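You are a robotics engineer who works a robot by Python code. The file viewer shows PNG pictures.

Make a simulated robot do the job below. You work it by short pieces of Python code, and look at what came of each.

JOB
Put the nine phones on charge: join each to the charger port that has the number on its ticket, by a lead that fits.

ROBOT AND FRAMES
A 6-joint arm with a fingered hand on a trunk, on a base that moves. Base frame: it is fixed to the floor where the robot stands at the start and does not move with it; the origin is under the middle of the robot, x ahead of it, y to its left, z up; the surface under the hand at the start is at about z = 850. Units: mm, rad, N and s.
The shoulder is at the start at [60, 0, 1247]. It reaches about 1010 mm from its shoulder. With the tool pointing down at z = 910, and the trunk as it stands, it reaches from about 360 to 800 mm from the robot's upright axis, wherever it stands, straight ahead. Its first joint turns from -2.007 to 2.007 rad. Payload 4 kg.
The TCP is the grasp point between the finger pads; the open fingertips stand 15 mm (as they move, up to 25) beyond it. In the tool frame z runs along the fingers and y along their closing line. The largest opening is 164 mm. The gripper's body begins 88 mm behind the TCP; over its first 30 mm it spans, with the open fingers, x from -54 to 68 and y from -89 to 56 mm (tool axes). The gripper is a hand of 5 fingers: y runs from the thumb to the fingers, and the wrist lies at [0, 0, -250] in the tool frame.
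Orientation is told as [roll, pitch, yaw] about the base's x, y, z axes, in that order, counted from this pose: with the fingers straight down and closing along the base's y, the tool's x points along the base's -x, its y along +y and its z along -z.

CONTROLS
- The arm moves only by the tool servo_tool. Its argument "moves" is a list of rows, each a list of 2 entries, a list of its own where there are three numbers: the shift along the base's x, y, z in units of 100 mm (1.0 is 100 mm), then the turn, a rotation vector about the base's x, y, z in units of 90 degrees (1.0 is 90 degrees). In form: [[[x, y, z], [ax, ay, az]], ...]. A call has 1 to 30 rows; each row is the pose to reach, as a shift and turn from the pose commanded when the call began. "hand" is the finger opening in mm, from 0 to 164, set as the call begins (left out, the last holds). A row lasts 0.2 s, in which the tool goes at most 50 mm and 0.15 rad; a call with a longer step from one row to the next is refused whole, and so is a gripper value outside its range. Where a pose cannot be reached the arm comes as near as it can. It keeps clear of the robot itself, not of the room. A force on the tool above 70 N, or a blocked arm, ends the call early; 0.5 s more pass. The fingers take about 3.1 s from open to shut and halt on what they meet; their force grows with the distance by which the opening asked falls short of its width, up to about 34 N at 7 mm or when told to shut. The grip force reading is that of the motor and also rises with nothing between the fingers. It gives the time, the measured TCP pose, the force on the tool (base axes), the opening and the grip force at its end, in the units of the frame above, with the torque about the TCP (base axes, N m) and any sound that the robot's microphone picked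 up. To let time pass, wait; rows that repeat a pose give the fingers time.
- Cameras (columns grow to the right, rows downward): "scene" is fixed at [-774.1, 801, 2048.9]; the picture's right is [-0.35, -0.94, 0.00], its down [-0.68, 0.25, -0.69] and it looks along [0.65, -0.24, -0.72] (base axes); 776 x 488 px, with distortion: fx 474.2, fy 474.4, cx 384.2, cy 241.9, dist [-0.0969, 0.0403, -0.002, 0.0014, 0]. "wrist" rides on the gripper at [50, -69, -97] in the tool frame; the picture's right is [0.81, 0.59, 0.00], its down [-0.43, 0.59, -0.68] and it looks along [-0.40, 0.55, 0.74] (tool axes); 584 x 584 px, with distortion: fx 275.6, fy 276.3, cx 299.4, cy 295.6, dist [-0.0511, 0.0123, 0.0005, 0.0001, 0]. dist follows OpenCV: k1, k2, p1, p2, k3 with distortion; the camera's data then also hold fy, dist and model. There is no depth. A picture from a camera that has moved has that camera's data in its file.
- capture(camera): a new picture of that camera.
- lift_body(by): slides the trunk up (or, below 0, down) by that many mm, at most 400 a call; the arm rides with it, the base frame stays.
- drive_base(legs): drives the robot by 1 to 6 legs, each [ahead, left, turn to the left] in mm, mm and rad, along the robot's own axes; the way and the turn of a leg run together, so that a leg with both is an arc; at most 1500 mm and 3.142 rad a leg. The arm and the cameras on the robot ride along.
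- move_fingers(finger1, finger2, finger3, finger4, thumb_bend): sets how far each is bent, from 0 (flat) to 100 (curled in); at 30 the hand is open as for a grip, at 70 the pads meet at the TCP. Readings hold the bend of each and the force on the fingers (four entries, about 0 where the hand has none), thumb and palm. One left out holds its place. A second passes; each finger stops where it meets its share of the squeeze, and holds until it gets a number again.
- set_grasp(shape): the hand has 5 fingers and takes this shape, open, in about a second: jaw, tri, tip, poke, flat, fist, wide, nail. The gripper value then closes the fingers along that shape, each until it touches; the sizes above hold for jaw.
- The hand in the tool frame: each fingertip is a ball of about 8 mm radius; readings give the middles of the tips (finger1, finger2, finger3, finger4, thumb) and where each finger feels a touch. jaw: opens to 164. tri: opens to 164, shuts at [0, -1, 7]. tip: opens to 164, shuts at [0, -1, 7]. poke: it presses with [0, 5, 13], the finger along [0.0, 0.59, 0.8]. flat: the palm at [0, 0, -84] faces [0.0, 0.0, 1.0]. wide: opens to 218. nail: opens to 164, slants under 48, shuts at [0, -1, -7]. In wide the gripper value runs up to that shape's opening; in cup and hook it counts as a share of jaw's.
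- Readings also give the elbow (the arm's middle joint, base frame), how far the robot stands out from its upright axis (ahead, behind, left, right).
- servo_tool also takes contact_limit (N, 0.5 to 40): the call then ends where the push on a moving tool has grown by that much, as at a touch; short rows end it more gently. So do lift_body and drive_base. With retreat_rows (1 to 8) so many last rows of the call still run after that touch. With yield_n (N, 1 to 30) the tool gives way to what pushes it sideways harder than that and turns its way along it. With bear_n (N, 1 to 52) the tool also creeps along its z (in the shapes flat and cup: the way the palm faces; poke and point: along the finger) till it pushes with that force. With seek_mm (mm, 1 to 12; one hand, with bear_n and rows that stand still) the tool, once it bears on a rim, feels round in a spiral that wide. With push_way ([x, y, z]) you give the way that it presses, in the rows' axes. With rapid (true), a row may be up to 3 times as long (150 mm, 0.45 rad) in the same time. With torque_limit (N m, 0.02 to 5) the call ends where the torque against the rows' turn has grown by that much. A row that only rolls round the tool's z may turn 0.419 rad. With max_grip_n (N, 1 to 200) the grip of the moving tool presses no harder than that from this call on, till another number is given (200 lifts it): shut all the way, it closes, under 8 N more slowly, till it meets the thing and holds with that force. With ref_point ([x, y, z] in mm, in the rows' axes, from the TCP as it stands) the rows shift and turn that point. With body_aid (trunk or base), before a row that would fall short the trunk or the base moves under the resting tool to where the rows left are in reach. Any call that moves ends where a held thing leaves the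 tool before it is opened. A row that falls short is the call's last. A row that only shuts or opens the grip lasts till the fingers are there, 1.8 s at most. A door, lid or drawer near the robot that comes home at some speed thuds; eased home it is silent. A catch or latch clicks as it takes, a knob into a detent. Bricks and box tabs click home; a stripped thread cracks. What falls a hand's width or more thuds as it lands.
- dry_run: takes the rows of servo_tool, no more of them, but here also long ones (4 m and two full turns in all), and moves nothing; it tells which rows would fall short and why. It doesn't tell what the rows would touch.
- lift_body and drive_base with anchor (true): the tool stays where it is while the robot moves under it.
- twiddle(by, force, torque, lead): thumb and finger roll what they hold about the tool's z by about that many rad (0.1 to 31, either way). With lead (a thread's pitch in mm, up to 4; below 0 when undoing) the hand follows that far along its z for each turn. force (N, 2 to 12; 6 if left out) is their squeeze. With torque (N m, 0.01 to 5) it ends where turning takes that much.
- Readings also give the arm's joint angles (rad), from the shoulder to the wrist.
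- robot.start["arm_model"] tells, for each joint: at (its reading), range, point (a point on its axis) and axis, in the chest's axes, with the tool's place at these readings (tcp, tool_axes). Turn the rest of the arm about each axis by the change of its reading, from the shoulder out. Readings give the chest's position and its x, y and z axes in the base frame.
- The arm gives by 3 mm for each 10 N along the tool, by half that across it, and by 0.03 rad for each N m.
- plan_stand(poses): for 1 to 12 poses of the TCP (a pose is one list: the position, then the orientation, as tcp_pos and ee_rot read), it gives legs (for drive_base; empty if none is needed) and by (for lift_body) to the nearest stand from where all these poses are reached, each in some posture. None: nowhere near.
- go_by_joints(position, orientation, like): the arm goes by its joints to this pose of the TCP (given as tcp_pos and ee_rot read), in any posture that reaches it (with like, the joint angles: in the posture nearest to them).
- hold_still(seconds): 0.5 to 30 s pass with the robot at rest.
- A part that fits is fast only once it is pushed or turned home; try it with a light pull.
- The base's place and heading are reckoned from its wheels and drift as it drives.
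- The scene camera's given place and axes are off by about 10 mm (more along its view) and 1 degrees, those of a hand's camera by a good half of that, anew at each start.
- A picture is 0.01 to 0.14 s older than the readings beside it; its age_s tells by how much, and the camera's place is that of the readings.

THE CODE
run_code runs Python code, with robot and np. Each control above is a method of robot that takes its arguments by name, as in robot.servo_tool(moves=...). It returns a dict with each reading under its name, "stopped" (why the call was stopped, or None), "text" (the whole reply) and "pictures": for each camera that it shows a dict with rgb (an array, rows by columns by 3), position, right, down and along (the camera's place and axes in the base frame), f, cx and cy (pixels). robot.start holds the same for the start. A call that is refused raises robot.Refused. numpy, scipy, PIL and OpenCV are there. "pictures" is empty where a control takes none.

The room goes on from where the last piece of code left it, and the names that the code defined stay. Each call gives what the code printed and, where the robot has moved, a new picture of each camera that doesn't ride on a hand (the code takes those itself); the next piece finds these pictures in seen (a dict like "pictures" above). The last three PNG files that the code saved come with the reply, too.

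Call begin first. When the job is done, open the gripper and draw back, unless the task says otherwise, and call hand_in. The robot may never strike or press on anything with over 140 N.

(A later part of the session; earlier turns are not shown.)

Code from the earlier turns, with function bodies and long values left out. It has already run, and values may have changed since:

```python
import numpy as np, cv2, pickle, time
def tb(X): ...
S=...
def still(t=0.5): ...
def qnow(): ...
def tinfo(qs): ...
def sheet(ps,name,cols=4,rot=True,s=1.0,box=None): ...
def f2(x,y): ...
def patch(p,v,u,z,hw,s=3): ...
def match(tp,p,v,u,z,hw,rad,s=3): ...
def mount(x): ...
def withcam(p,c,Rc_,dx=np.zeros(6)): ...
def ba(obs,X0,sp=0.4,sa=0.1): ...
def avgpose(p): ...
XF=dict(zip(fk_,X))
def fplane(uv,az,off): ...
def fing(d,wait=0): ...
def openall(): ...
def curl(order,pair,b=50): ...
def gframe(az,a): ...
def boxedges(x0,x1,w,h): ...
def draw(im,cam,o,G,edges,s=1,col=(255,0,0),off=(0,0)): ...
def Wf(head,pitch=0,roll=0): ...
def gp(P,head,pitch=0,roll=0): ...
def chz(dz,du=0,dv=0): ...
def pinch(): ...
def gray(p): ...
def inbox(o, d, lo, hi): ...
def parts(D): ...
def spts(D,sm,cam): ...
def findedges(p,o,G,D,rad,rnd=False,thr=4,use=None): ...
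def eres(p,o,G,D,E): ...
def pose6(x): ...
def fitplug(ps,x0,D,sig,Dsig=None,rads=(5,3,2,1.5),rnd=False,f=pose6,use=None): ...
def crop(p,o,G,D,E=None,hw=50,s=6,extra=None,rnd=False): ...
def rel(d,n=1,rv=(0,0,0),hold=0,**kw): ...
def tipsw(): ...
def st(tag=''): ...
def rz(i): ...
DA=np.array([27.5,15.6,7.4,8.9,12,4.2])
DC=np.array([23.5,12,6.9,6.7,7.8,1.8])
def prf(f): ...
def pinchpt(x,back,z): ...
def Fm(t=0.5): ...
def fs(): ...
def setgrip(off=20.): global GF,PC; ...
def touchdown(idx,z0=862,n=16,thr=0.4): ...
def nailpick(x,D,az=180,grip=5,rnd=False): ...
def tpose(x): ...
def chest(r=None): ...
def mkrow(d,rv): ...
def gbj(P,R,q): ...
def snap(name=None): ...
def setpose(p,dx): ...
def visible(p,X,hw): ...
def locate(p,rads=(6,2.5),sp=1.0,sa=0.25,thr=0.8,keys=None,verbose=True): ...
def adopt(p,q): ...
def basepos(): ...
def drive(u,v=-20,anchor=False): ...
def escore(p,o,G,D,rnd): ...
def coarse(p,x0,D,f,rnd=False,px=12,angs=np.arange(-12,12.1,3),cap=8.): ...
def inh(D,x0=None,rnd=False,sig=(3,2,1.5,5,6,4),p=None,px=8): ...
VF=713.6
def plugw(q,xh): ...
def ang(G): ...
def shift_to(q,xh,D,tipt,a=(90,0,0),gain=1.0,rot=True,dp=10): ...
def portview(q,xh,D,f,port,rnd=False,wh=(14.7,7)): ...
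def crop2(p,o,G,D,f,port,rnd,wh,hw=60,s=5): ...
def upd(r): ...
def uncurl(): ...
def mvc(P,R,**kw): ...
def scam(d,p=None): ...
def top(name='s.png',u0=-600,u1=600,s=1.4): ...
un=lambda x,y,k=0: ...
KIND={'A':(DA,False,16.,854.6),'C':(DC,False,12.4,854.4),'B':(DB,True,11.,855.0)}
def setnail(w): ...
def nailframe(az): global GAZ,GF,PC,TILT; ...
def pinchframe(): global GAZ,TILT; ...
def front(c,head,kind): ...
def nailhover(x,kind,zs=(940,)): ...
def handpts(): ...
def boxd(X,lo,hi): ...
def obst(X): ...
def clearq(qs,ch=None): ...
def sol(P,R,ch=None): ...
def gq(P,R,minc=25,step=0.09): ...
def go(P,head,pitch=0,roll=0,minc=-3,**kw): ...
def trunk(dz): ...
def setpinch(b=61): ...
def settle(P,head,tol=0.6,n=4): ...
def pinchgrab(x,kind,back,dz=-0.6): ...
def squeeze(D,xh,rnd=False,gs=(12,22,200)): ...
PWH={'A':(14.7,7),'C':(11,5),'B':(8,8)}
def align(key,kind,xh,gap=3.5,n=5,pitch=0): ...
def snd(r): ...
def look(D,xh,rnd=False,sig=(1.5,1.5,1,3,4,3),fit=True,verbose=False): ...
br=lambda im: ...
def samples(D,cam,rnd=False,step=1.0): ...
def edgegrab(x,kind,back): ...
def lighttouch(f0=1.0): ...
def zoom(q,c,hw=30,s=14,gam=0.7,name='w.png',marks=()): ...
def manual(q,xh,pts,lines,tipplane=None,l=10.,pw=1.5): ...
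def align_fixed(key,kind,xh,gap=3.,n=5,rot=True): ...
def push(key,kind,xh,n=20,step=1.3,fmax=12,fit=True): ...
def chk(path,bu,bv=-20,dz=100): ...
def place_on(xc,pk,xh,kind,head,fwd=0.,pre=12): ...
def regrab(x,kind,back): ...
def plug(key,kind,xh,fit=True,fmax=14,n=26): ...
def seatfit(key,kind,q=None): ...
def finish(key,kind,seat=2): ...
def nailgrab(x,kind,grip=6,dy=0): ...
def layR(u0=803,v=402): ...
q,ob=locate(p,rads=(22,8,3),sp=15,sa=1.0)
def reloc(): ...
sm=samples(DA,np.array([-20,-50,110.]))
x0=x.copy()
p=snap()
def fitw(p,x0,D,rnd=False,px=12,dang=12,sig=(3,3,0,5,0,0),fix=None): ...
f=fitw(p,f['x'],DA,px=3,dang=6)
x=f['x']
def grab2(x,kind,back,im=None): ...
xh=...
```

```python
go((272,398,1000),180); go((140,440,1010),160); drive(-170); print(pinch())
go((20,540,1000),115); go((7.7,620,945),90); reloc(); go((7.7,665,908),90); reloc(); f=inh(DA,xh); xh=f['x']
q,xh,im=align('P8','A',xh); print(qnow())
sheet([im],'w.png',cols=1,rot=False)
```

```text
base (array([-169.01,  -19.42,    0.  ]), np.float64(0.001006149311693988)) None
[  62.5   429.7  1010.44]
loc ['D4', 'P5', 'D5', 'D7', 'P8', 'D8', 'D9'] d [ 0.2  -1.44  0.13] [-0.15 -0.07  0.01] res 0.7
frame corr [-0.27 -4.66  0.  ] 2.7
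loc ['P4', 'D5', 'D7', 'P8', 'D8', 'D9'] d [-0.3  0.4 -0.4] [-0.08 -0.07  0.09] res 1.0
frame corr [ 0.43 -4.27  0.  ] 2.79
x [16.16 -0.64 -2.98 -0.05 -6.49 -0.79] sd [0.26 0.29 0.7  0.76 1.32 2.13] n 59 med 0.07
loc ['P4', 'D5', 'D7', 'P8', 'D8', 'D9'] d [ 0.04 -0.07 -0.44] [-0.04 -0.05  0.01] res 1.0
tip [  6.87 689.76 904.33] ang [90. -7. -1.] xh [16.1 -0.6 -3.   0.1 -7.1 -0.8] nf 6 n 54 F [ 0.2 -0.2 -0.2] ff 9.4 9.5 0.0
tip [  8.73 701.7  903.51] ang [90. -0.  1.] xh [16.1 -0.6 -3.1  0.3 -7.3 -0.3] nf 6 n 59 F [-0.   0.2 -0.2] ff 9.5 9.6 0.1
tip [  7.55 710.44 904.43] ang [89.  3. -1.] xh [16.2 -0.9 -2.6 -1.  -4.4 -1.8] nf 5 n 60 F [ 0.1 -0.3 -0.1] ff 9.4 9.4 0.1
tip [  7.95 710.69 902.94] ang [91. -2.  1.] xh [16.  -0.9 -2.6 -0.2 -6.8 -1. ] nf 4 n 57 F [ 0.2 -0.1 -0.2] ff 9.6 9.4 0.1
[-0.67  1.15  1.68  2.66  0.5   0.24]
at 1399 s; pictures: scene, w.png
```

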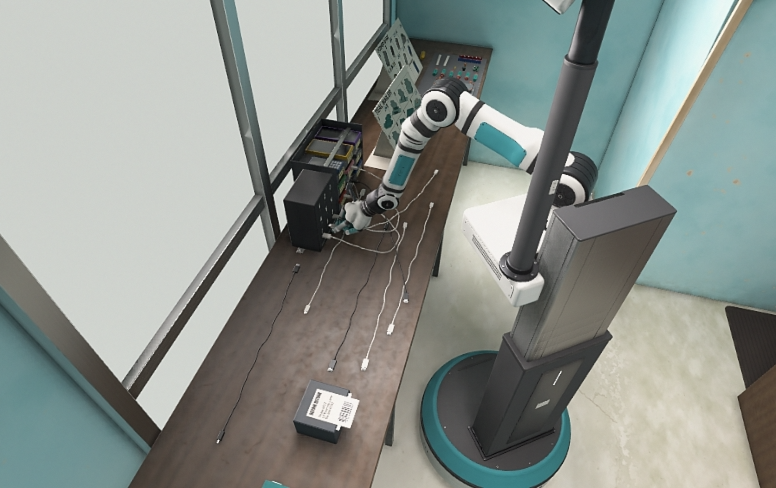

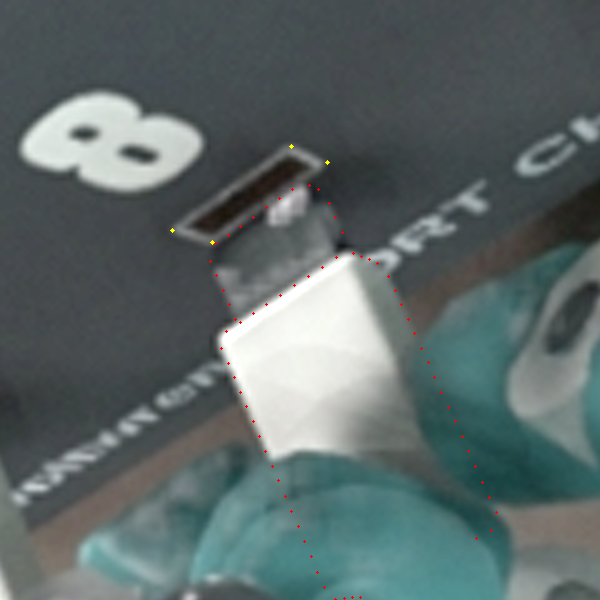

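```python
xh=plug('P8','A',xh)
```

```text
tip [  7.03 711.7  902.35] ang [91. -2.  1.] xh [16.  -0.8 -2.7 -0.1 -6.9 -0.9] nf 4 n 57 F [ 0.  -0.4  0. ] ff 9.5 9.5 0.1
tip [  7.49 712.07 901.84] ang [91. -2.  1.] xh [16.  -0.9 -2.7  0.1 -7.7 -0.7] nf 4 n 57 F [0.2 0.  0. ] ff 9.5 9.5 0.0
tip [  7.9  713.4  902.48] ang [91. -2.  1.] xh [16.  -0.9 -2.8 -0.4 -7.2 -0.6] nf 4 n 45 F [ 0.2  0.  -0.2] ff 9.6 9.5 0.1
tip [  7.47 714.61 902.38] ang [90. -2.  1.] xh [15.6 -0.9 -3.  -0.7 -6.8 -0.9] nf 4 n 43 F [-0.  -2.  -0.1] ff 9.9 9.8 0.1
tip [  7.43 715.07 902.17] ang [91. -1.  0.] xh [15.3 -0.7 -3.  -0.3 -6.6 -1.3] nf 4 n 43 F [ 0.4 -2.7 -0.3] ff 9.9 9.9 0.1
tip [  7.32 715.56 902.16] ang [90. -1.  0.] xh [14.9 -0.8 -3.1 -0.6 -5.7 -1.5] nf 4 n 44 F [ 0.1 -2.8 -0.3] ff 10.2 9.7 0.1
tip [  7.42 716.04 902.37] ang [90.  0. -0.] xh [14.4 -0.8 -3.  -0.6 -5.  -2. ] nf 4 n 40 F [ 0.  -3.9  0. ] ff 10.2 10.1 0.1
tip [  7.47 716.2  902.51] ang [90.  0. -1.] xh [13.8 -0.8 -2.9 -0.7 -4.6 -2.3] nf 4 n 41 F [-0.1 -4.9 -0.4] ff 10.2 10.2 0.1
tip [  7.4  716.51 902.37] ang [91.  2. -0.] xh [13.2 -0.3 -2.7  0.5 -3.1 -2. ] nf 4 n 40 F [-0.3 -5.5 -0. ] ff 10.3 10.4 0.1
tip [  7.39 717.08 902.58] ang [91.  2. -1.] xh [12.9 -0.5 -2.7 -0.  -2.6 -2.3] nf 4 n 38 F [-0.6 -6.2 -0.6] ff 10.4 10.4 0.0
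tip [  7.32 717.31 902.51] ang [90.  4. -1.] xh [12.4 -0.6 -2.6 -0.5 -1.1 -2.4] nf 4 n 38 F [-0.4 -7.  -0.2] ff 10.7 10.5 0.1
tip [  7.29 717.66 902.42] ang [91.  4. -1.] xh [11.6 -0.2 -2.5  0.3 -0.7 -2.3] nf 5 n 38 F [-0.2 -7.9 -0.4] ff 10.9 10.8 0.1
tip [  7.35 718.2  902.36] ang [90.  5. -1.] xh [11.  -0.3 -2.3 -0.4  0.7 -2.7] nf 5 n 34 F [-0.  -8.7  0.2] ff 11.0 11.2 0.1
tip [  7.37 718.4  902.33] ang [90.  5. -2.] xh [10.6 -0.3 -2.2 -1.   0.8 -3.3] nf 5 n 33 F [-0.4 -9.8  0.5] ff 11.3 11.5 0.1
tip [  7.45 718.38 902.77] ang [90.  6. -1.] xh [ 9.8 -0.3 -1.9 -0.4  1.7 -3.1] nf 5 n 32 F [ -0.8 -10.7   0.4] ff 11.5 11.8 0.1
tip [  7.5  718.34 903.01] ang [90.  7. -2.] xh [ 9.3 -0.4 -1.7 -0.2  1.9 -3.2] nf 5 n 33 F [ -0.8 -11.6   0.8] ff 11.6 11.9 0.0
tip [  7.47 720.29 903.21] ang [90.  7. -1.] xh [ 9.7 -0.4 -1.7 -0.4  2.3 -2.9] nf 5 n 24 F [ -0.7 -12.4   0.7] ff 11.7 11.8 0.0
tip [  7.91 721.46 903.17] ang [88.  7. -1.] xh [ 9.6 -0.4 -1.8 -2.4  2.2 -2.8] nf 5 n 17 F [ -0.4 -12.7  -0. ] ff 11.9 11.8 0.0
tip [  7.79 723.11 902.91] ang [89.  6. -2.] xh [ 9.9 -0.4 -2.  -2.   1.5 -3.8] nf 5 n 26 F [ -1.  -12.4   0.5] ff 11.9 11.9 0.1
tip [  7.31 723.13 902.74] ang [88.  5. -2.] xh [ 8.9  0.2 -2.  -2.4  0.7 -4.1] nf 5 n 24 F [ -0.7 -13.1  -0.1] ff 12.0 12.1 0.1
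tip [  7.24 723.05 902.22] ang [89.  4. -3.] xh [ 7.8  0.3 -2.  -2.  -0.9 -4.8] nf 5 n 23 F [ -0.7 -12.6   0.8] ff 12.0 12.2 0.0
tip [  7.21 723.17 901.72] ang [89.  2. -3.] xh [ 6.7  0.3 -2.1 -2.2 -1.9 -5.1] nf 5 n 21 F [ -0.6 -12.4   1.1] ff 12.1 12.3 0.1
tip [  6.72 723.22 901.34] ang [89.  2. -4.] xh [ 5.4  0.8 -2.2 -1.4 -2.2 -5.5] nf 5 n 23 F [ -0.8 -13.    0.2] ff 12.1 12.4 0.1
tip [  6.1  723.47 901.69] ang [91.  6. -4.] xh [ 4.4  1.1 -2.2  0.6  1.1 -5.1] nf 5 n 25 F [ -0.5 -12.8   0.9] ff 12.2 12.5 0.1
tip [  5.18 723.59 901.82] ang [93.  7. -3.] xh [ 3.5  1.8 -2.1  2.   2.6 -4.7] nf 4 n 21 F [ -0.8 -12.7   0.7] ff 12.2 12.5 0.1
tip [  4.57 723.51 901.94] ang [94.  8. -3.] xh [ 2.   2.3 -2.2  2.9  3.7 -4.4] nf 4 n 19 F [ -0.8 -12.9   0.5] ff 12.0 12.3 0.1
SNAP False
at 1430 s; pictures: scene, w2.png
```

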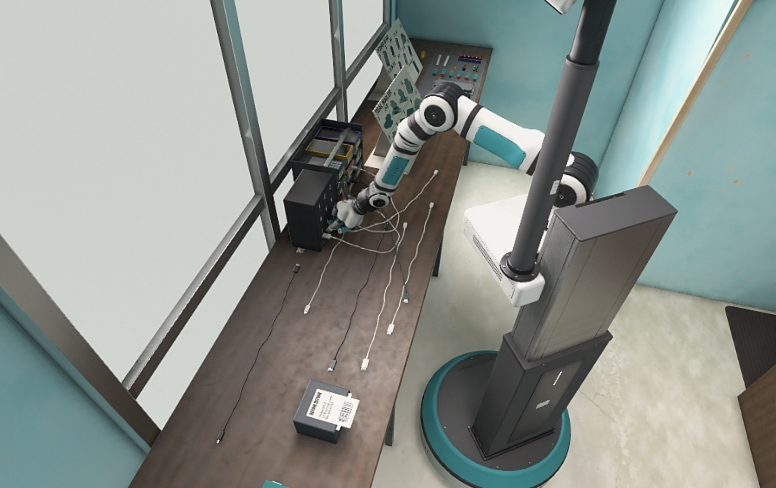

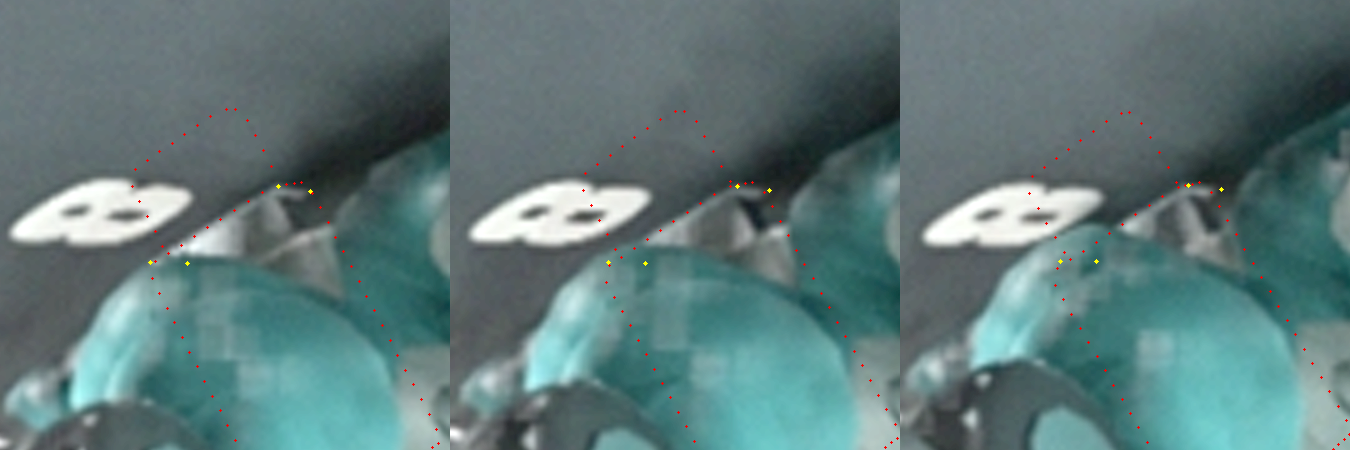

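```python
F=Fm()
for k in range(16):
    rel((0,-2 if F[1]<-2 else -1.2,0),2,hold=1); F=Fm(); print(F,S.r['finger forces'][0],S.r['finger forces'][3])
    if F[1]>3.0: break
q,xh,tip,G,f=look(DA,[15,-0.5,-2.5,0,-3,-2],sig=(6,1.5,1,3,4,3))
sheet([crop2(q,*plugw(q,xh),DA,f,XF['P8'],False,PWH['A'])],'w.png',cols=1,rot=False)
```

```text
[ -0.15 -10.86  -1.  ] 12.0 11.6
[-0.42 -8.15 -0.71] 10.9 11.3
[-1.17 -5.74 -1.76] 10.2 11.2
[ 0.4  -3.15 -2.18] 10.1 10.2
[ 0.93 -2.57 -2.69] 10.2 9.6
[ 0.16  1.31 -2.65] 9.2 9.6
[ 0.02  2.87 -3.4 ] 8.9 9.6
[ 0.2   3.52 -2.84] 8.5 9.5
tip [  7.45 729.2  901.88] ang [91.  2. -0.] xh [14.9 -1.  -2.6 -0.1 -2.8 -1.9] nf 5 n 8 F [ 0.2  3.  -2.8] ff 8.5 9.6 2.6
at 1441 s; pictures: scene, w.png
```

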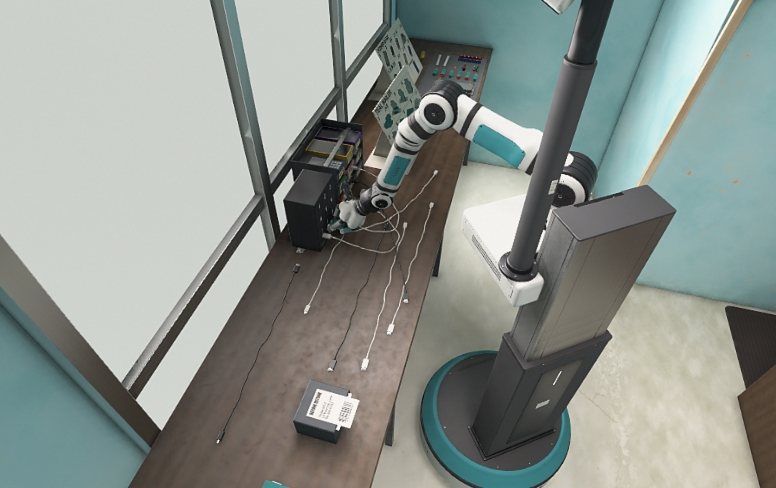

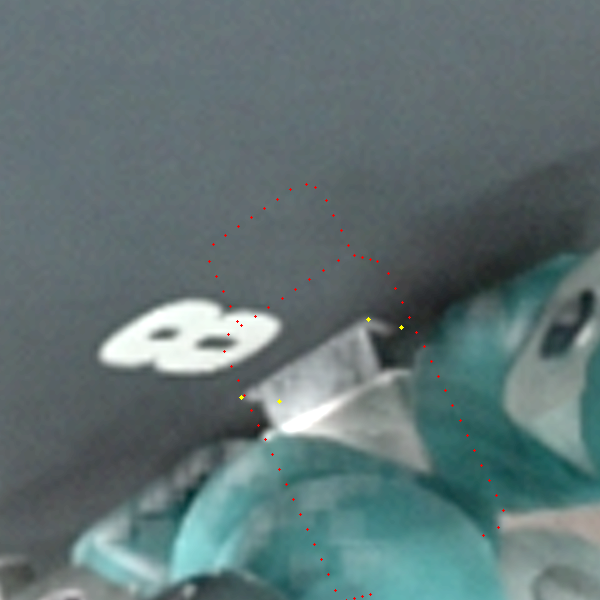

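```python
print(S.r['finger forces'],S.r.get('touch'))
rel((0,2.5,1.0),2,hold=1); print(Fm(),S.r['finger forces'])
rel((0,0,0),1,max_grip_n=8); fing({0:76,3:76},0.5); print(Fm(),S.r['finger forces'])
fing({0:62,3:62},0.5); print(Fm(),S.r['finger forces'],S.r.get('touch'))
rel((0,-10,14),3,contact_limit=3); still(); p=snap(); q,ob=locate(p); S.last=q
port=XF['P8']; f=fitplug([q],[port[0],VF-4.3,port[2]-0.5,90,4,0],DA,[1.5,2,0.6,4,4,3],use=lambda s:s[0]==0,rads=(3,2,1.5)); print(f['x'],f['n'],f['med'])
sheet([crop2(q,*pose6(f['x']),DA,f,port,False,PWH['A'])],'w.png',cols=1,rot=False); sheet([p],'w2.png',cols=1,s=1.4)
```

```text
[8.5, 2.6, 0.0, 9.6, 0.0, 0.1] [[7.4, -0.1, 6.0], [7.0, 10.7, -10.8], None, [-8.9, 0.3, 7.9], None]
[-0.89 -0.55 -2.71] [8.4, 2.0, 0.1, 9.9, 0.0, 0.0]
[ 0.17 -0.66 -1.96] [6.2, 1.6, 0.1, 5.9, 0.1, 0.1]
[0.04 0.27 0.45] [0.1, 0.3, 0.1, 0.0, 0.0, 0.0] None
loc ['P4', 'D4', 'P5', 'D5', 'D7', 'D8', 'D9'] d [ 0.11  0.78 -0.16] [-0.02 -0.01 -0.  ] res 0.5
[  7.14 709.17 902.84  87.55   3.1   -0.19] 47 0.07247181117774978
at 1449 s; pictures: scene, w.png, w2.png
```

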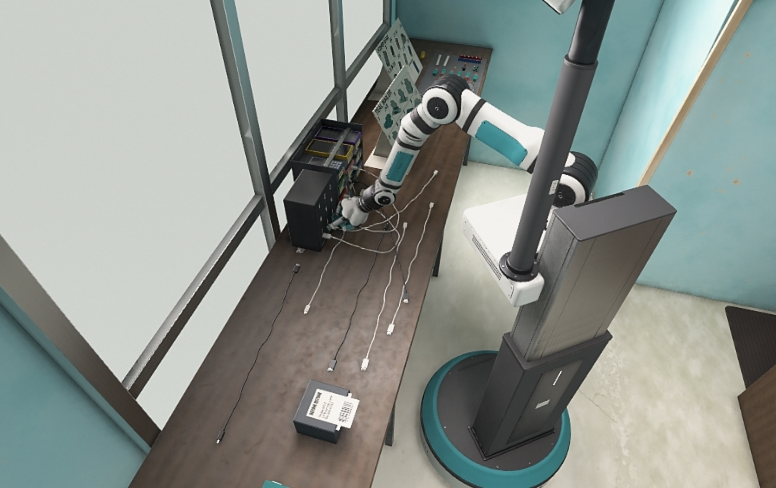

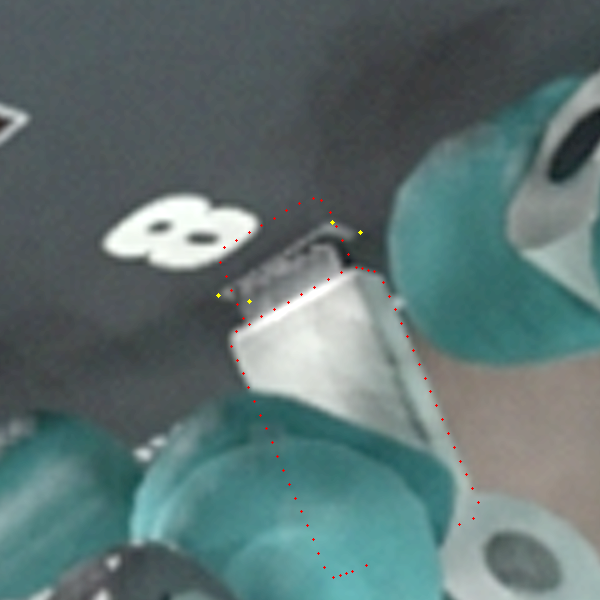

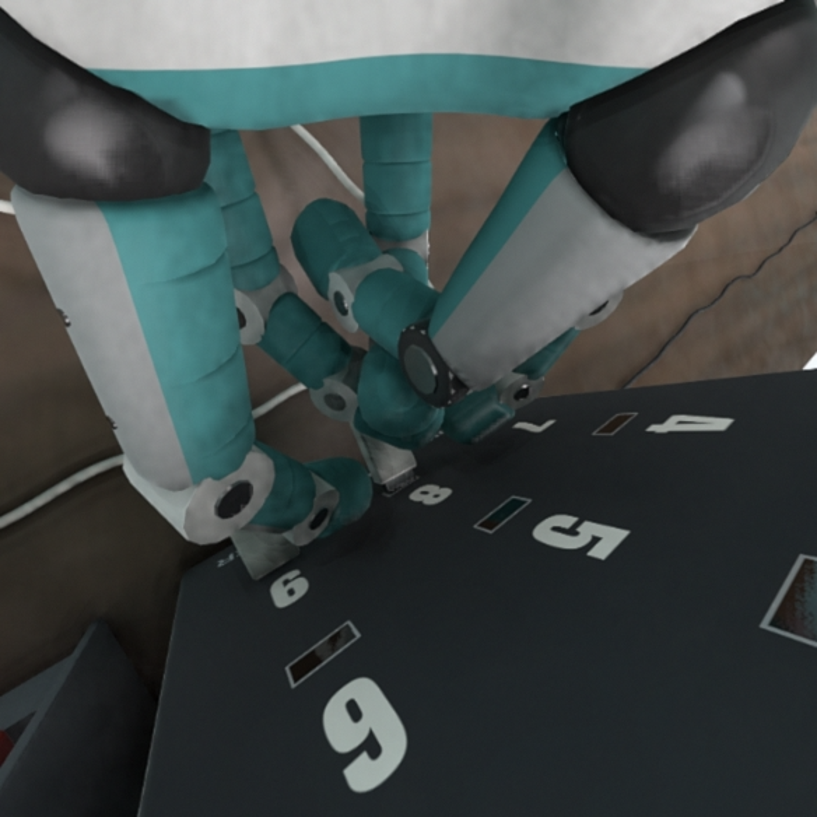

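```python
def rearpush(key,kind,xs,fmax=18,n=22,dz=1.0):
    D,rnd,w,_=KIND[kind]; port=XF[key]
    P=pinchpt(xs,D[0]+7.5,xs[2]+dz-np.sin(np.radians(xs[4]))*(D[0]+3))
    fing({0:62,3:62}); go(P+[0,0,16],90); still(); p=snap(); q,ob=locate(p,verbose=False)
    if len(ob)>=3: adopt(p,q)
    go(P+[0,0,3],90,contact_limit=3); settle(P,90); st('at')
    rel((0,0,0),1,max_grip_n=6); fing({0:76,3:76},1); st('closed'); print(S.r.get('touch'))
    rel((0,0,0),1,max_grip_n=200); fing({0:76,3:76},1); st('sq'); S.snap=False
    for k in range(n):
        rel((0,1.4,0),2,hold=1); F=Fm(); print(F,S.r['finger forces'],S.r['bend'][0],S.r['bend'][3])
        if S.snap or F[1]<-fmax or S.r['finger forces'][4]>1.5: break
    if S.snap:
        for k in range(3):
            rel((0,1.4,0),2,hold=1); F=Fm()
            if F[1]<-11: break
        print('seat',F)
    print(S.r.get('touch'))
    for k in range(14):
        rel((0,-2,0),2,hold=1); F=Fm()
        if F[1]>-2.5: break
    fing({0:62,3:62},0.5); print(S.r['finger forces']); rel((0,4,20),3,contact_limit=3)
    q,f=seatfit(key,kind); sheet([crop2(q,*pose6(f['x']),D,f,port,rnd,PWH[kind])],'w.png',cols=1,rot=False); return f
f=rearpush('P8','A',f['x'])
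```

```text
frame corr [ 0.67 -4.62  0.  ] 2.73
at pinch [  5.6  674.73 901.75] F [0.16 0.19 0.24] ff [0.1, 0.0, 0.0, 0.0, 0.1, 0.2] bend [62.0, 81.0, 90.0, 62.0, 100.0] stop None 
closed pinch [  5.94 675.12 902.11] F [-0.07 -0.26 -0.06] ff [1.0, 0.0, 0.1, 0.6, 0.1, 0.0] bend [69.0, 81.0, 90.0, 70.0, 100.0] stop None 
[[7.8, -8.0, 13.8], None, None, [-2.9, -2.9, 5.4], None]
sq pinch [  4.82 675.24 900.8 ] F [0.42 2.19 0.19] ff [4.5, 0.1, 0.1, 4.3, 0.0, 0.0] bend [70.0, 81.0, 91.0, 72.0, 100.0] stop None 
[ 0.28  0.34 -0.01] [5.3, 0.0, 0.0, 4.8, 0.0, 0.1] 70.0 72.0
[ 0.21 -1.47 -0.02] [6.4, 0.0, 0.0, 5.0, 0.0, 0.1] 70.0 72.0
[ 0.43 -3.45 -0.05] [8.2, 0.0, 0.1, 5.3, 0.0, 0.1] 70.0 73.0
[ 0.61 -3.93  0.05] [8.0, 0.1, 0.1, 5.3, 0.1, 0.0] 70.0 73.0
[ 0.38 -5.22  0.07] [9.1, 0.0, 0.1, 5.8, 0.0, 0.0] 70.0 73.0
[ 0.65 -5.96  0.01] [9.5, 0.0, 0.0, 6.1, 0.1, 0.1] 71.0 73.0
[ 0.91 -7.22 -0.5 ] [10.2, 0.1, 0.1, 6.4, 0.0, 0.0] 71.0 73.0
[ 0.88 -7.98  0.16] [11.3, 0.0, 0.0, 6.6, 0.0, 0.1] 71.0 73.0
[ 0.51 -8.3  -0.4 ] [11.2, 0.1, 0.0, 6.6, 0.1, 0.0] 71.0 73.0
[ 0.86 -8.43 -0.36] [11.5, 0.0, 0.0, 6.8, 0.0, 0.0] 71.0 73.0
   SOUND ['heard: snap']
[ 1.41 -9.21  0.03] [12.5, 0.0, 0.1, 6.9, 0.0, 0.1] 71.0 73.0
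seat [  0.7  -11.62   0.26]
[[7.2, 2.0, 5.1], None, None, [-0.1, 5.8, 2.4], None]
[0.0, 0.0, 0.0, 0.0, 0.0, 0.0]
P8 seated [  7.58 713.22 903.32  91.56   0.4    0.89] n 53 med 0.11
at 1489 s; pictures: scene, w.png
```

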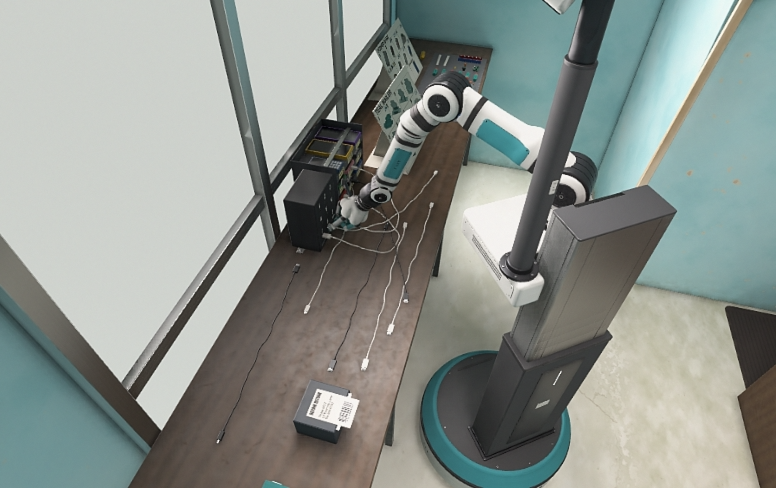

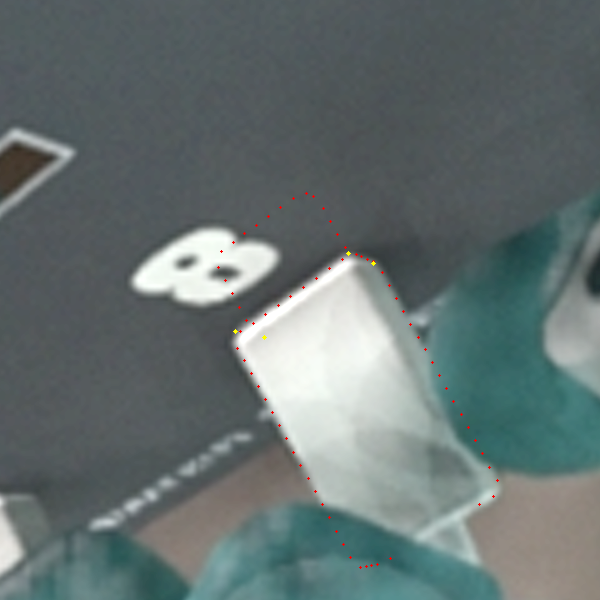

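```python
S.used.add('P8'); rel((0,-45,80),4)
def push(key,kind,xh,n=20,step=1.3,fmax=12,fit=True,up=0.17):
    D,rnd=KIND[kind][:2]; port=XF[key]; outs=[]; S.snap=False; S.log=[]; F=0; hi=0
    for k in range(n):
        rel((0,step,up if 2<F<11.5 else 0),2,hold=1)
        q,xh,tip,G,f=look(D,xh,rnd,fit=fit); outs.append(crop2(q,*plugw(q,xh),D,f,port,rnd,PWH[kind],hw=45,s=5)); F=-tb(S.r['mean force'])[1]; S.log.append((tip,F))
        ff=S.r['finger forces']; hi+=F>11.3
        if S.snap or F>fmax or hi>=4 or max(ff[1],ff[2],ff[4],ff[5])>1.5 or min(ff[0],ff[3])<3: break
        if fit and F>4.0 and tip[1]<VF+0.5: print('on rim?'); break
    return xh,outs
go((7,560,1060),90); gq(*gp((-250,480,1080),90)) if False else None
top('s.png',-400,800,1.4)
```

```text
at 1491 s; pictures: scene, s.png
```

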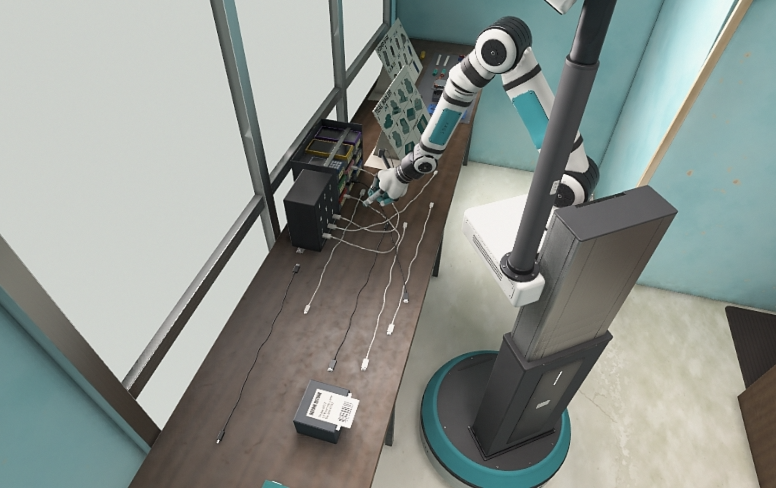

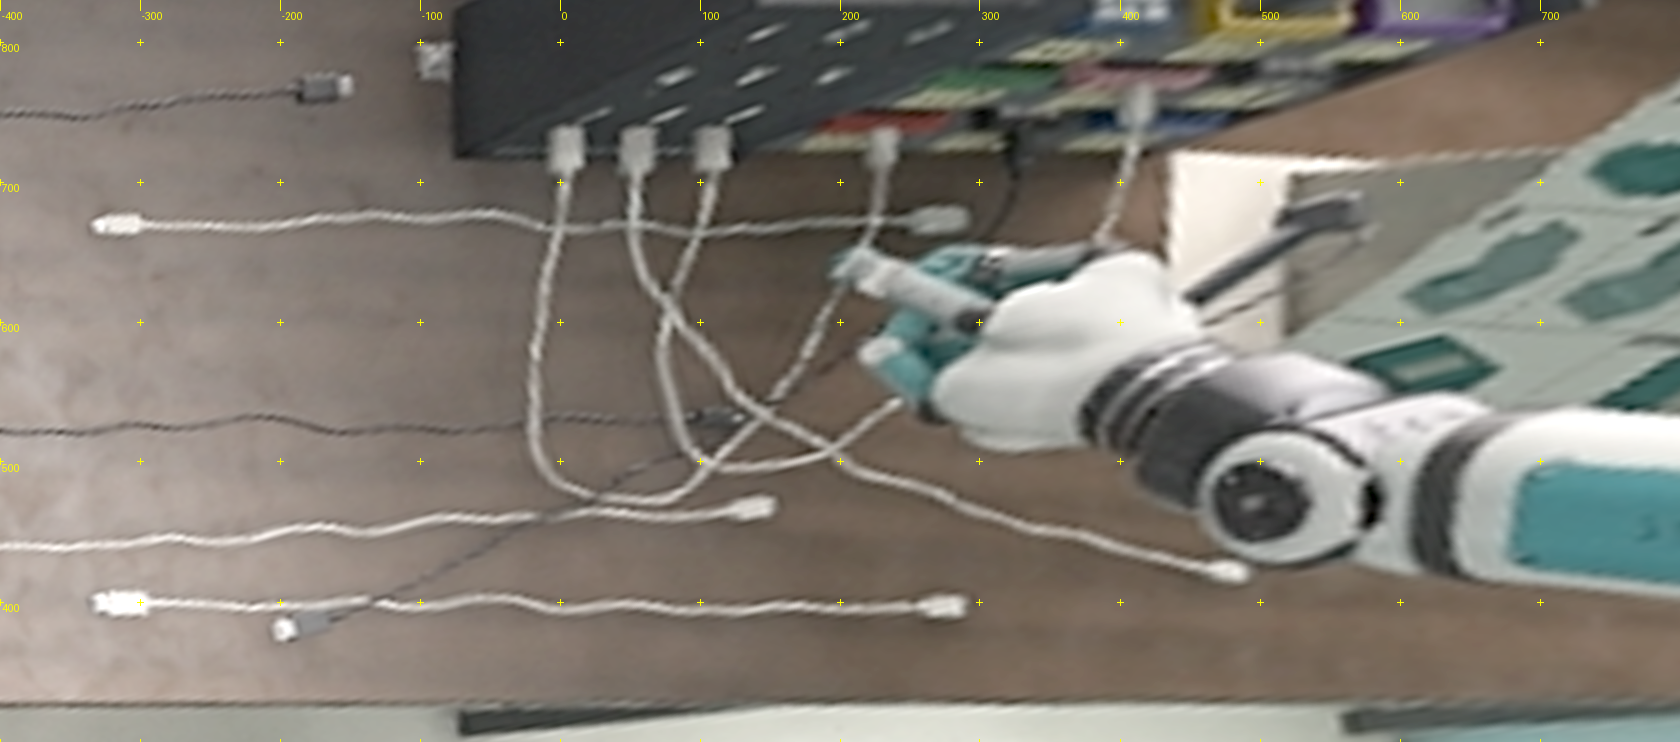

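```python
gq(*gp((-310,500,1080),70)); drive(420)
gq(*gp((230,600,1070),90)); reloc(); go((230,630,1060),90); reloc(); go((230,500,1100),90)
setnail(12.4); nailframe(180)
gq(*gp((470,420,960),-8)); x=front((474,422),-8,'C'); f=nailhover(x,'C',zs=()); x=f['x']
sheet([f['im']],'w.png',cols=1,rot=False)
```

```text
base (array([423.24, -23.12,   0.  ]), np.float64(-0.005270135719859931)) None
loc ['D1', 'D2', 'D3', 'D4', 'D5', 'D6', 'D7', 'D8', 'D9', 'F6', 'T6', 'F8', 'T8', 'F3', 'T3', 'F5', 'T5'] d [-7.42  3.64  0.13] [-0.15  0.02  0.21] res 1.2
frame corr [-4.55 -1.83  0.  ] 2.95
loc ['D1', 'D2', 'D3', 'D4', 'D5', 'D6', 'D7', 'D8', 'D9', 'F6', 'T6', 'F8', 'T8', 'F3', 'T3', 'F4', 'T4', 'T5'] d [0.15 0.38 0.45] [-0.27 -0.04 -0.08] res 1.5
frame corr [-5.33 -1.1   0.  ] 2.86
fit [479.7  422.08 854.4   -9.     0.     0.  ] n 51 med 0.13 sc 0.70
at 1540 s; pictures: scene, w.png
```

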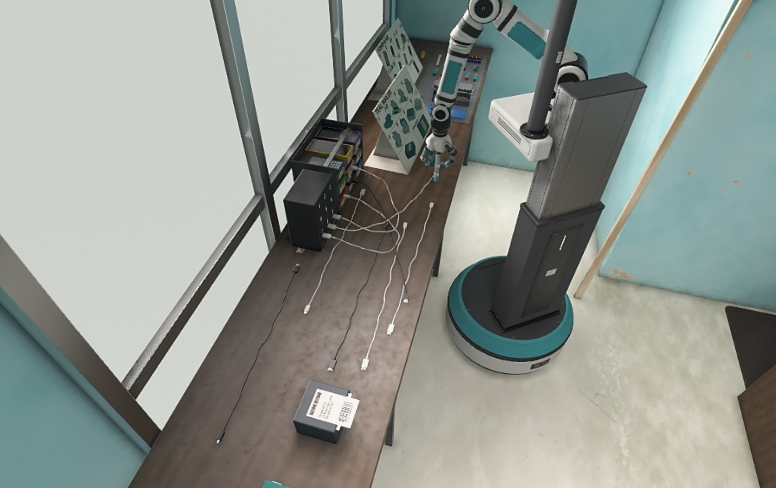

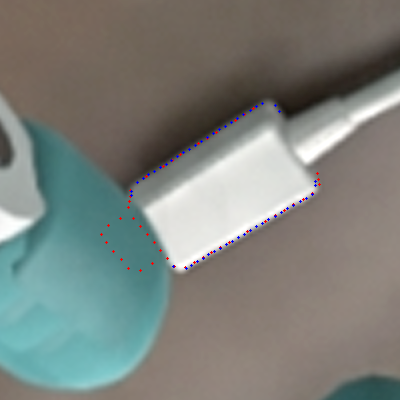

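```python
xh,ims=nailgrab(x,'C')
for P,h in [((400,420,950),-8),((250,430,1050),-10),((10,480,1120),-30),((0,440,1080),-30),((55,390,1010),-15),((155,385,940),5),((258,396,895),12)]: go(P,h,dp=25)
still(1); snap(); top(); print(S.r['finger forces'])
f1=fitw(S.last,np.array([278,398,854.4,3,0,0]),DC,px=8,dang=3); sheet([S.last],'w2.png',cols=1,s=1.2)
```

```text
fit [480.61 421.1  854.4   -8.47   0.     0.  ] n 42 med 0.11 sc 0.53
f1,f4 [[354.0, 407.0, 866.0], [574.0, 374.0, 866.0]]
down [471.15 423.99 857.1 ] [0.1, 0.0, 0.0, 0.0, 0.4, 0.0]
grip 12.6 [2.5, 2.5, 2.4, 4.4, 4.4, 0.0]
up 12.5 [0.0, 3.0, 2.4, 0.1, 5.0, 0.0] None
x [ 9.29  0.56 -2.66  1.65 -2.38  1.  ] sd [0.39 0.45 0.6  0.86 1.21 2.85] n 23 med 0.16
[0.1, 2.8, 2.4, 0.0, 4.8, 0.1]
fit [279.03 396.56 854.4   -2.63   0.     0.  ] n 23 med 0.21 sc 0.26
at 1563 s; pictures: scene, w.png, s.png, w2.png
```

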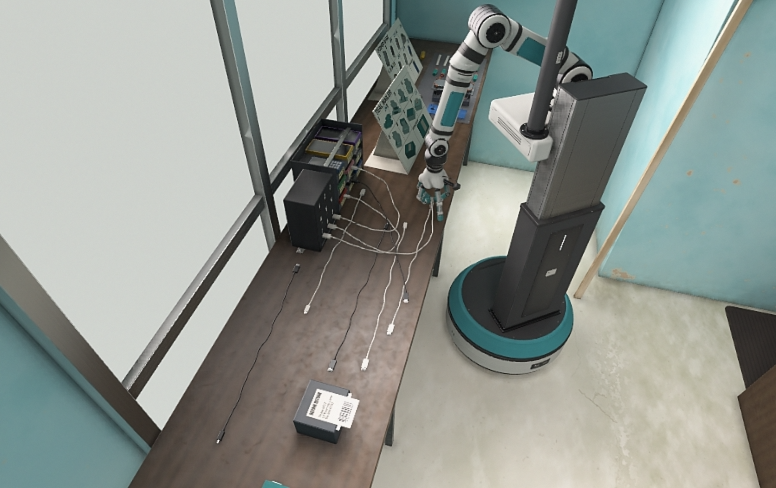

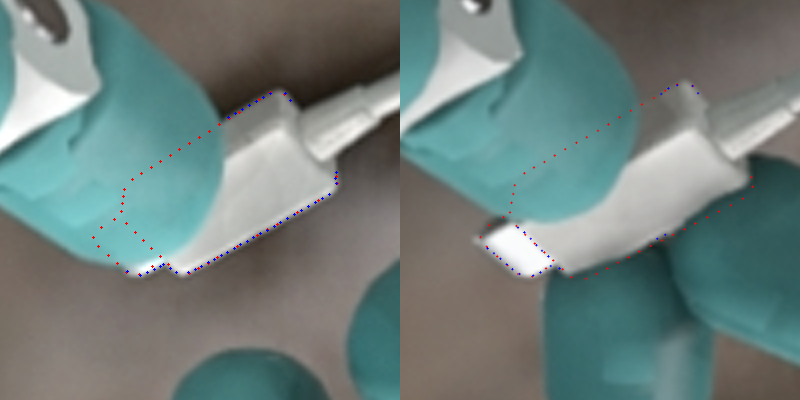

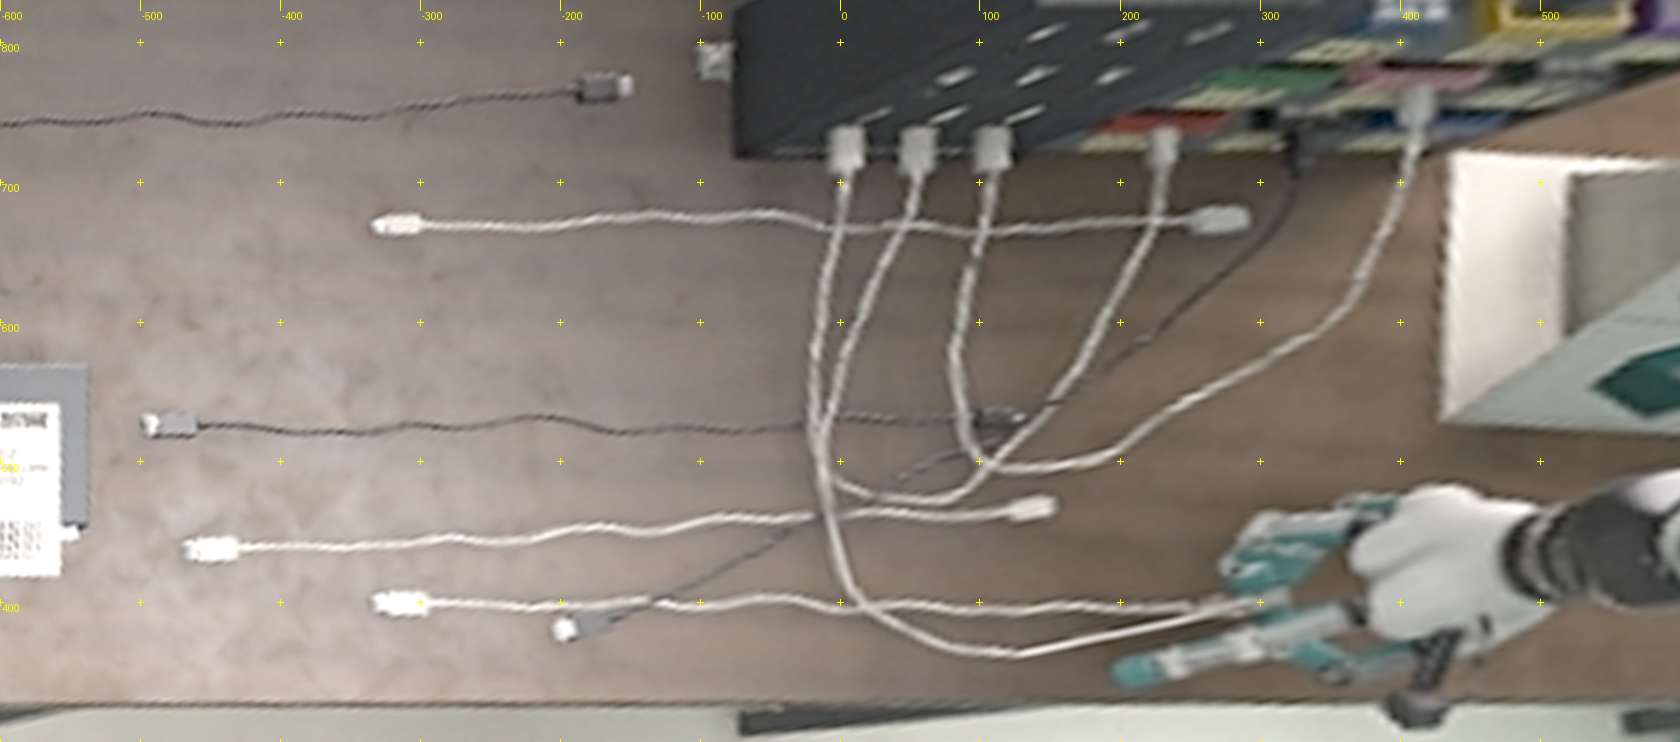

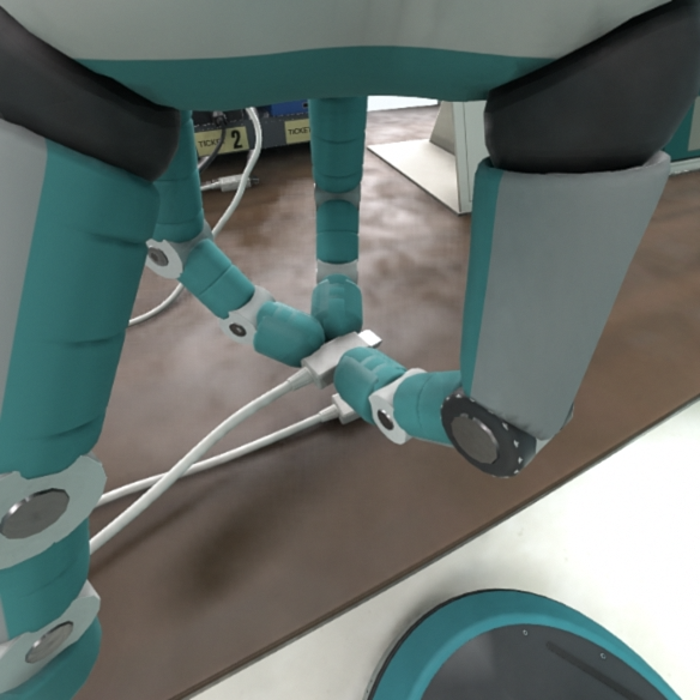

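```python
def platfit(xc,pk,head,du=22,dv=10):
    c=pinchpt(xc,KIND[pk][0][0]/2,900); go(c+[du,dv,0],head); still(); f=fitw(snap(),xc,KIND[pk][0],KIND[pk][1],px=10,dang=6); return f
f1=platfit(np.array([278,398,854.4,2,0,0]),'C',12,du=5,dv=-25); xc=f1['x']
sheet([f1['im']],'w.png',cols=1,rot=False); sheet([S.last],'w2.png',cols=1,s=1.2)
```

```text
fit [277.89 398.53 854.4    1.78   0.     0.  ] n 41 med 0.14 sc 0.48
at 1564 s; pictures: scene, w.png, w2.png
```

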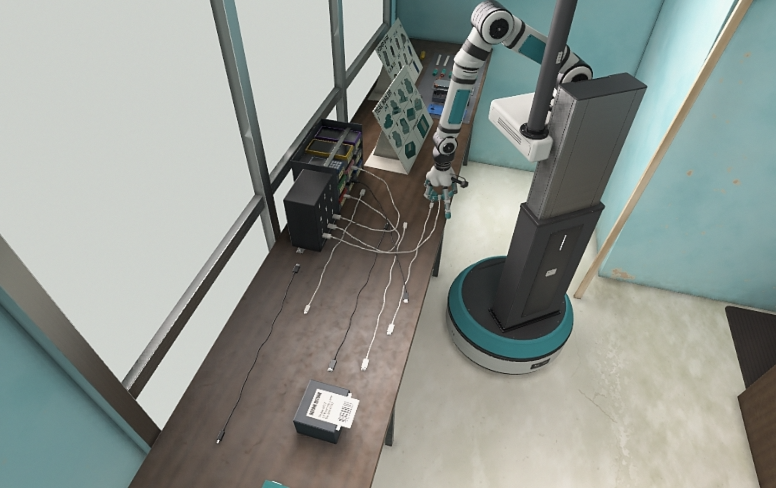

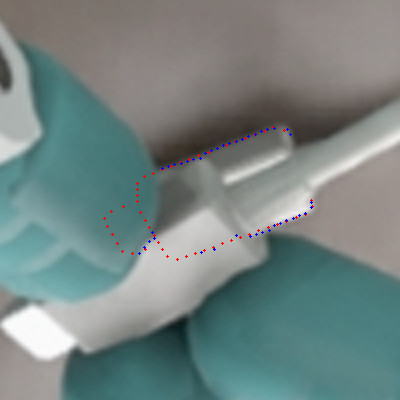

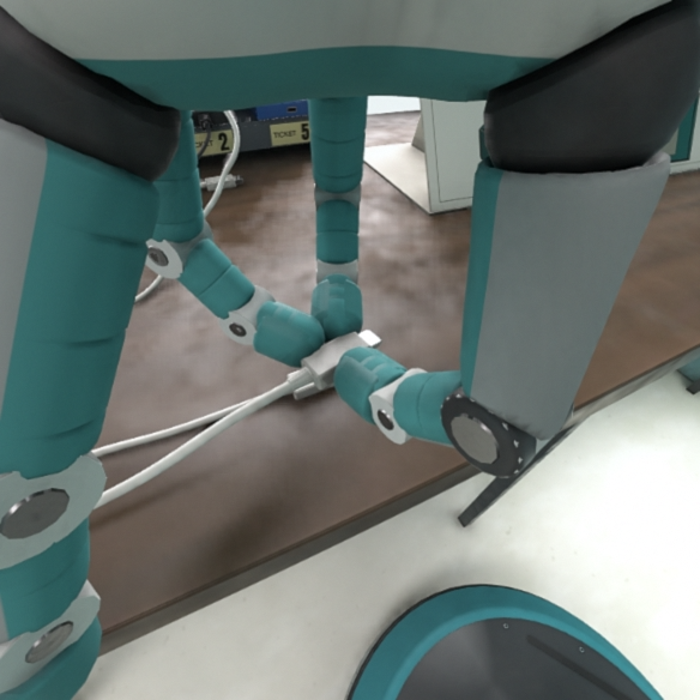

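```python
f,xc=place_on(xc,'C',[9.5,0.4,-3,0,0,0],'C',12); x=f['x']
sheet([f['im']],'w.png',cols=1,rot=False); sheet([S.last],'w2.png',cols=1,s=1.2)
```

```text
fit [278.55 398.66 854.4    1.42   0.     0.  ] n 38 med 0.09 sc 0.48
placed at [270.9  398.09 865.3 ] want z 864.3000000000001 True
fit [277.82 399.97 861.47  13.14  -0.77  -0.06] n 34 med 0.04 sc 0.41
at 1574 s; pictures: scene, w.png, w2.png
```

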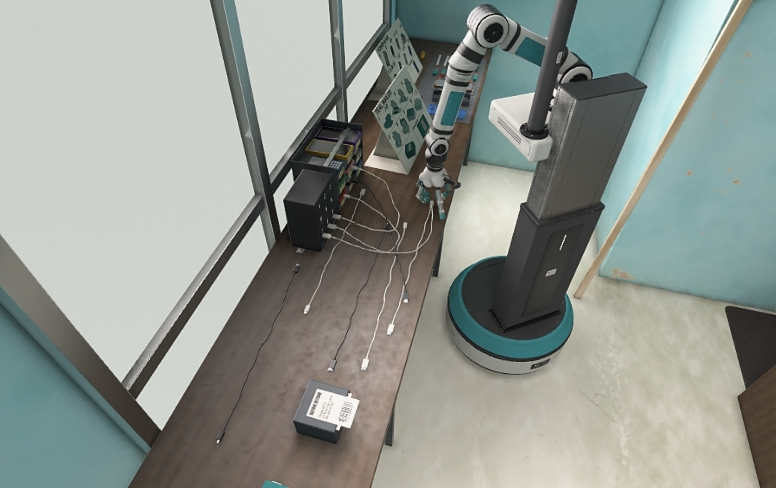

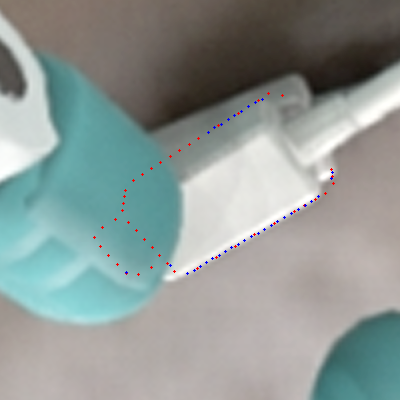

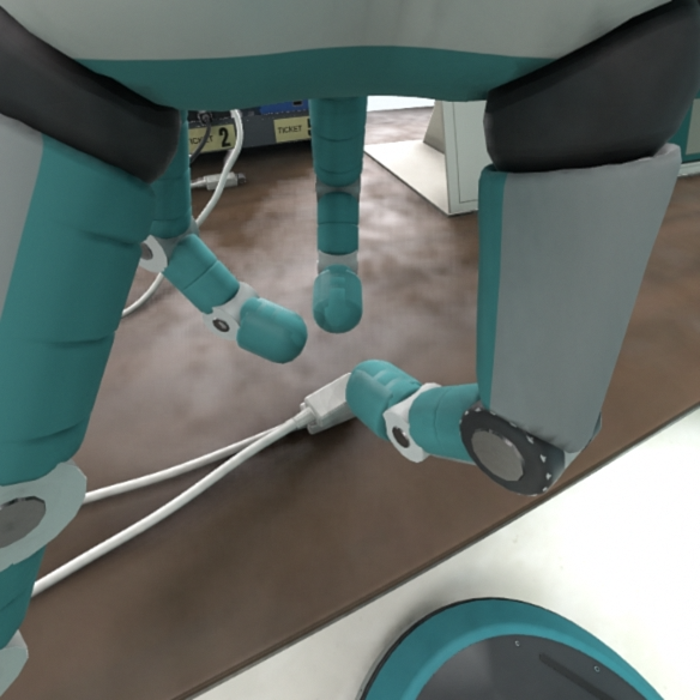

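```python
x[2]=861.7; x[4:]=0; xh=regrab(x,'C',19)
assert min(S.r['finger forces'][0],S.r['finger forces'][3])>6
go((262,400,1000),15); go((267,520,1080),55); go((267,620,1060),90); reloc(); go((267.2,665,1033),90); reloc(); f=inh(DC,xh,sig=(3,2,1.5,5,8,4)); xh=f['x']
q,xh,im=align('F8','C',xh)
sheet([im],'w2.png',cols=1,rot=False)
```

```text
[61.0, 80.0, 90.0, 61.0, 100.0]
[-1.77  0.99  1.77 -0.71  0.95 -0.38]
fit [280.12 399.97 861.7   13.08   0.     0.  ] n 48 med 0.09 sc 0.71
fit [279.91 399.89 861.7   13.6    0.     0.  ] n 37 med 0.16 sc 0.67
err [-0.14 -1.23 -0.28] [0.0, 0.0, 0.1, 0.0, 0.1, 0.1]
closed pinch [262.1  395.78 861.74] F [0.21 0.15 0.66] ff [1.9, 0.1, 0.0, 2.0, 0.0, 0.1] bend [68.0, 80.0, 89.0, 67.0, 100.0] stop None 
lift pinch [262.07 395.5  870.04] F [-0.05  0.25 -0.27] ff [1.8, 0.0, 0.0, 1.8, 0.0, 0.0] bend [68.0, 80.0, 89.0, 67.0, 100.0] stop None 
x [16.77 -0.9   1.12 -1.11  6.14 -0.36] sd [0.34 0.37 0.91 0.9  1.73 2.84] n 47 med 0.13
[10.1, 0.0, 0.0, 10.1, 0.0, 0.0] [10.73  1.91  4.5 ] [11.75 -2.35  4.8 ] [[6.4, -1.1, 5.5], None, None, [-6.8, -0.9, 6.1], None]
x [14.1  -1.33  0.53 -0.77  2.61  1.39] sd [0.39 0.44 1.06 1.06 2.37 2.77] n 39 med 0.17
loc ['D1', 'D2', 'D3', 'D4', 'D5', 'D6', 'D7', 'D8', 'D9', 'F6', 'T6', 'F8', 'T8', 'F3', 'T3', 'F4', 'T4', 'T7', 'T5'] d [-0.57 -0.93 -0.07] [-0.13 -0.11  0.02] res 1.9
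frame corr [-5.7  -2.12  0.  ] 2.88
loc ['D2', 'D3', 'D4', 'D5', 'D6', 'D8', 'D9', 'T6', 'F8', 'T8', 'T3', 'F4', 'T4', 'T5'] d [0.59 0.77 0.63] [-0.18 -0.14  0.04] res 1.6
frame corr [-4.68 -1.53  0.  ] 2.92
x [14.75 -1.24  0.04 -0.42 -1.49  1.48] sd [0.34 0.4  0.98 0.92 1.5  2.54] n 46 med 0.18
loc ['D2', 'D3', 'D4', 'D5', 'D6', 'D8', 'D9', 'F6', 'T6', 'F8', 'T8', 'T3', 'F4', 'T4', 'T5'] d [-0.   -0.04  0.64] [-0.18 -0.14 -0.01] res 1.8
tip [ 267.44  686.45 1031.18] ang [90. -2.  2.] xh [14.8 -1.2 -0.1 -0.2 -1.5  1.4] nf 15 n 46 F [ 0.2 -0.3  0. ] ff 10.1 10.1 0.0
tip [ 267.53  701.37 1032.62] ang [90. -0.  0.] xh [14.8 -1.1 -0.2 -0.2 -1.9  1.6] nf 11 n 46 F [-0.1 -0.1 -0.1] ff 10.0 10.1 0.1
tip [ 267.1   709.64 1032.78] ang [90. -0.  0.] xh [14.9 -1.1 -0.5 -0.2 -2.2  2.1] nf 5 n 47 F [ 0.2 -0.1 -0.2] ff 10.1 10.1 0.1
at 1628 s; pictures: scene, w.png, w2.png
```

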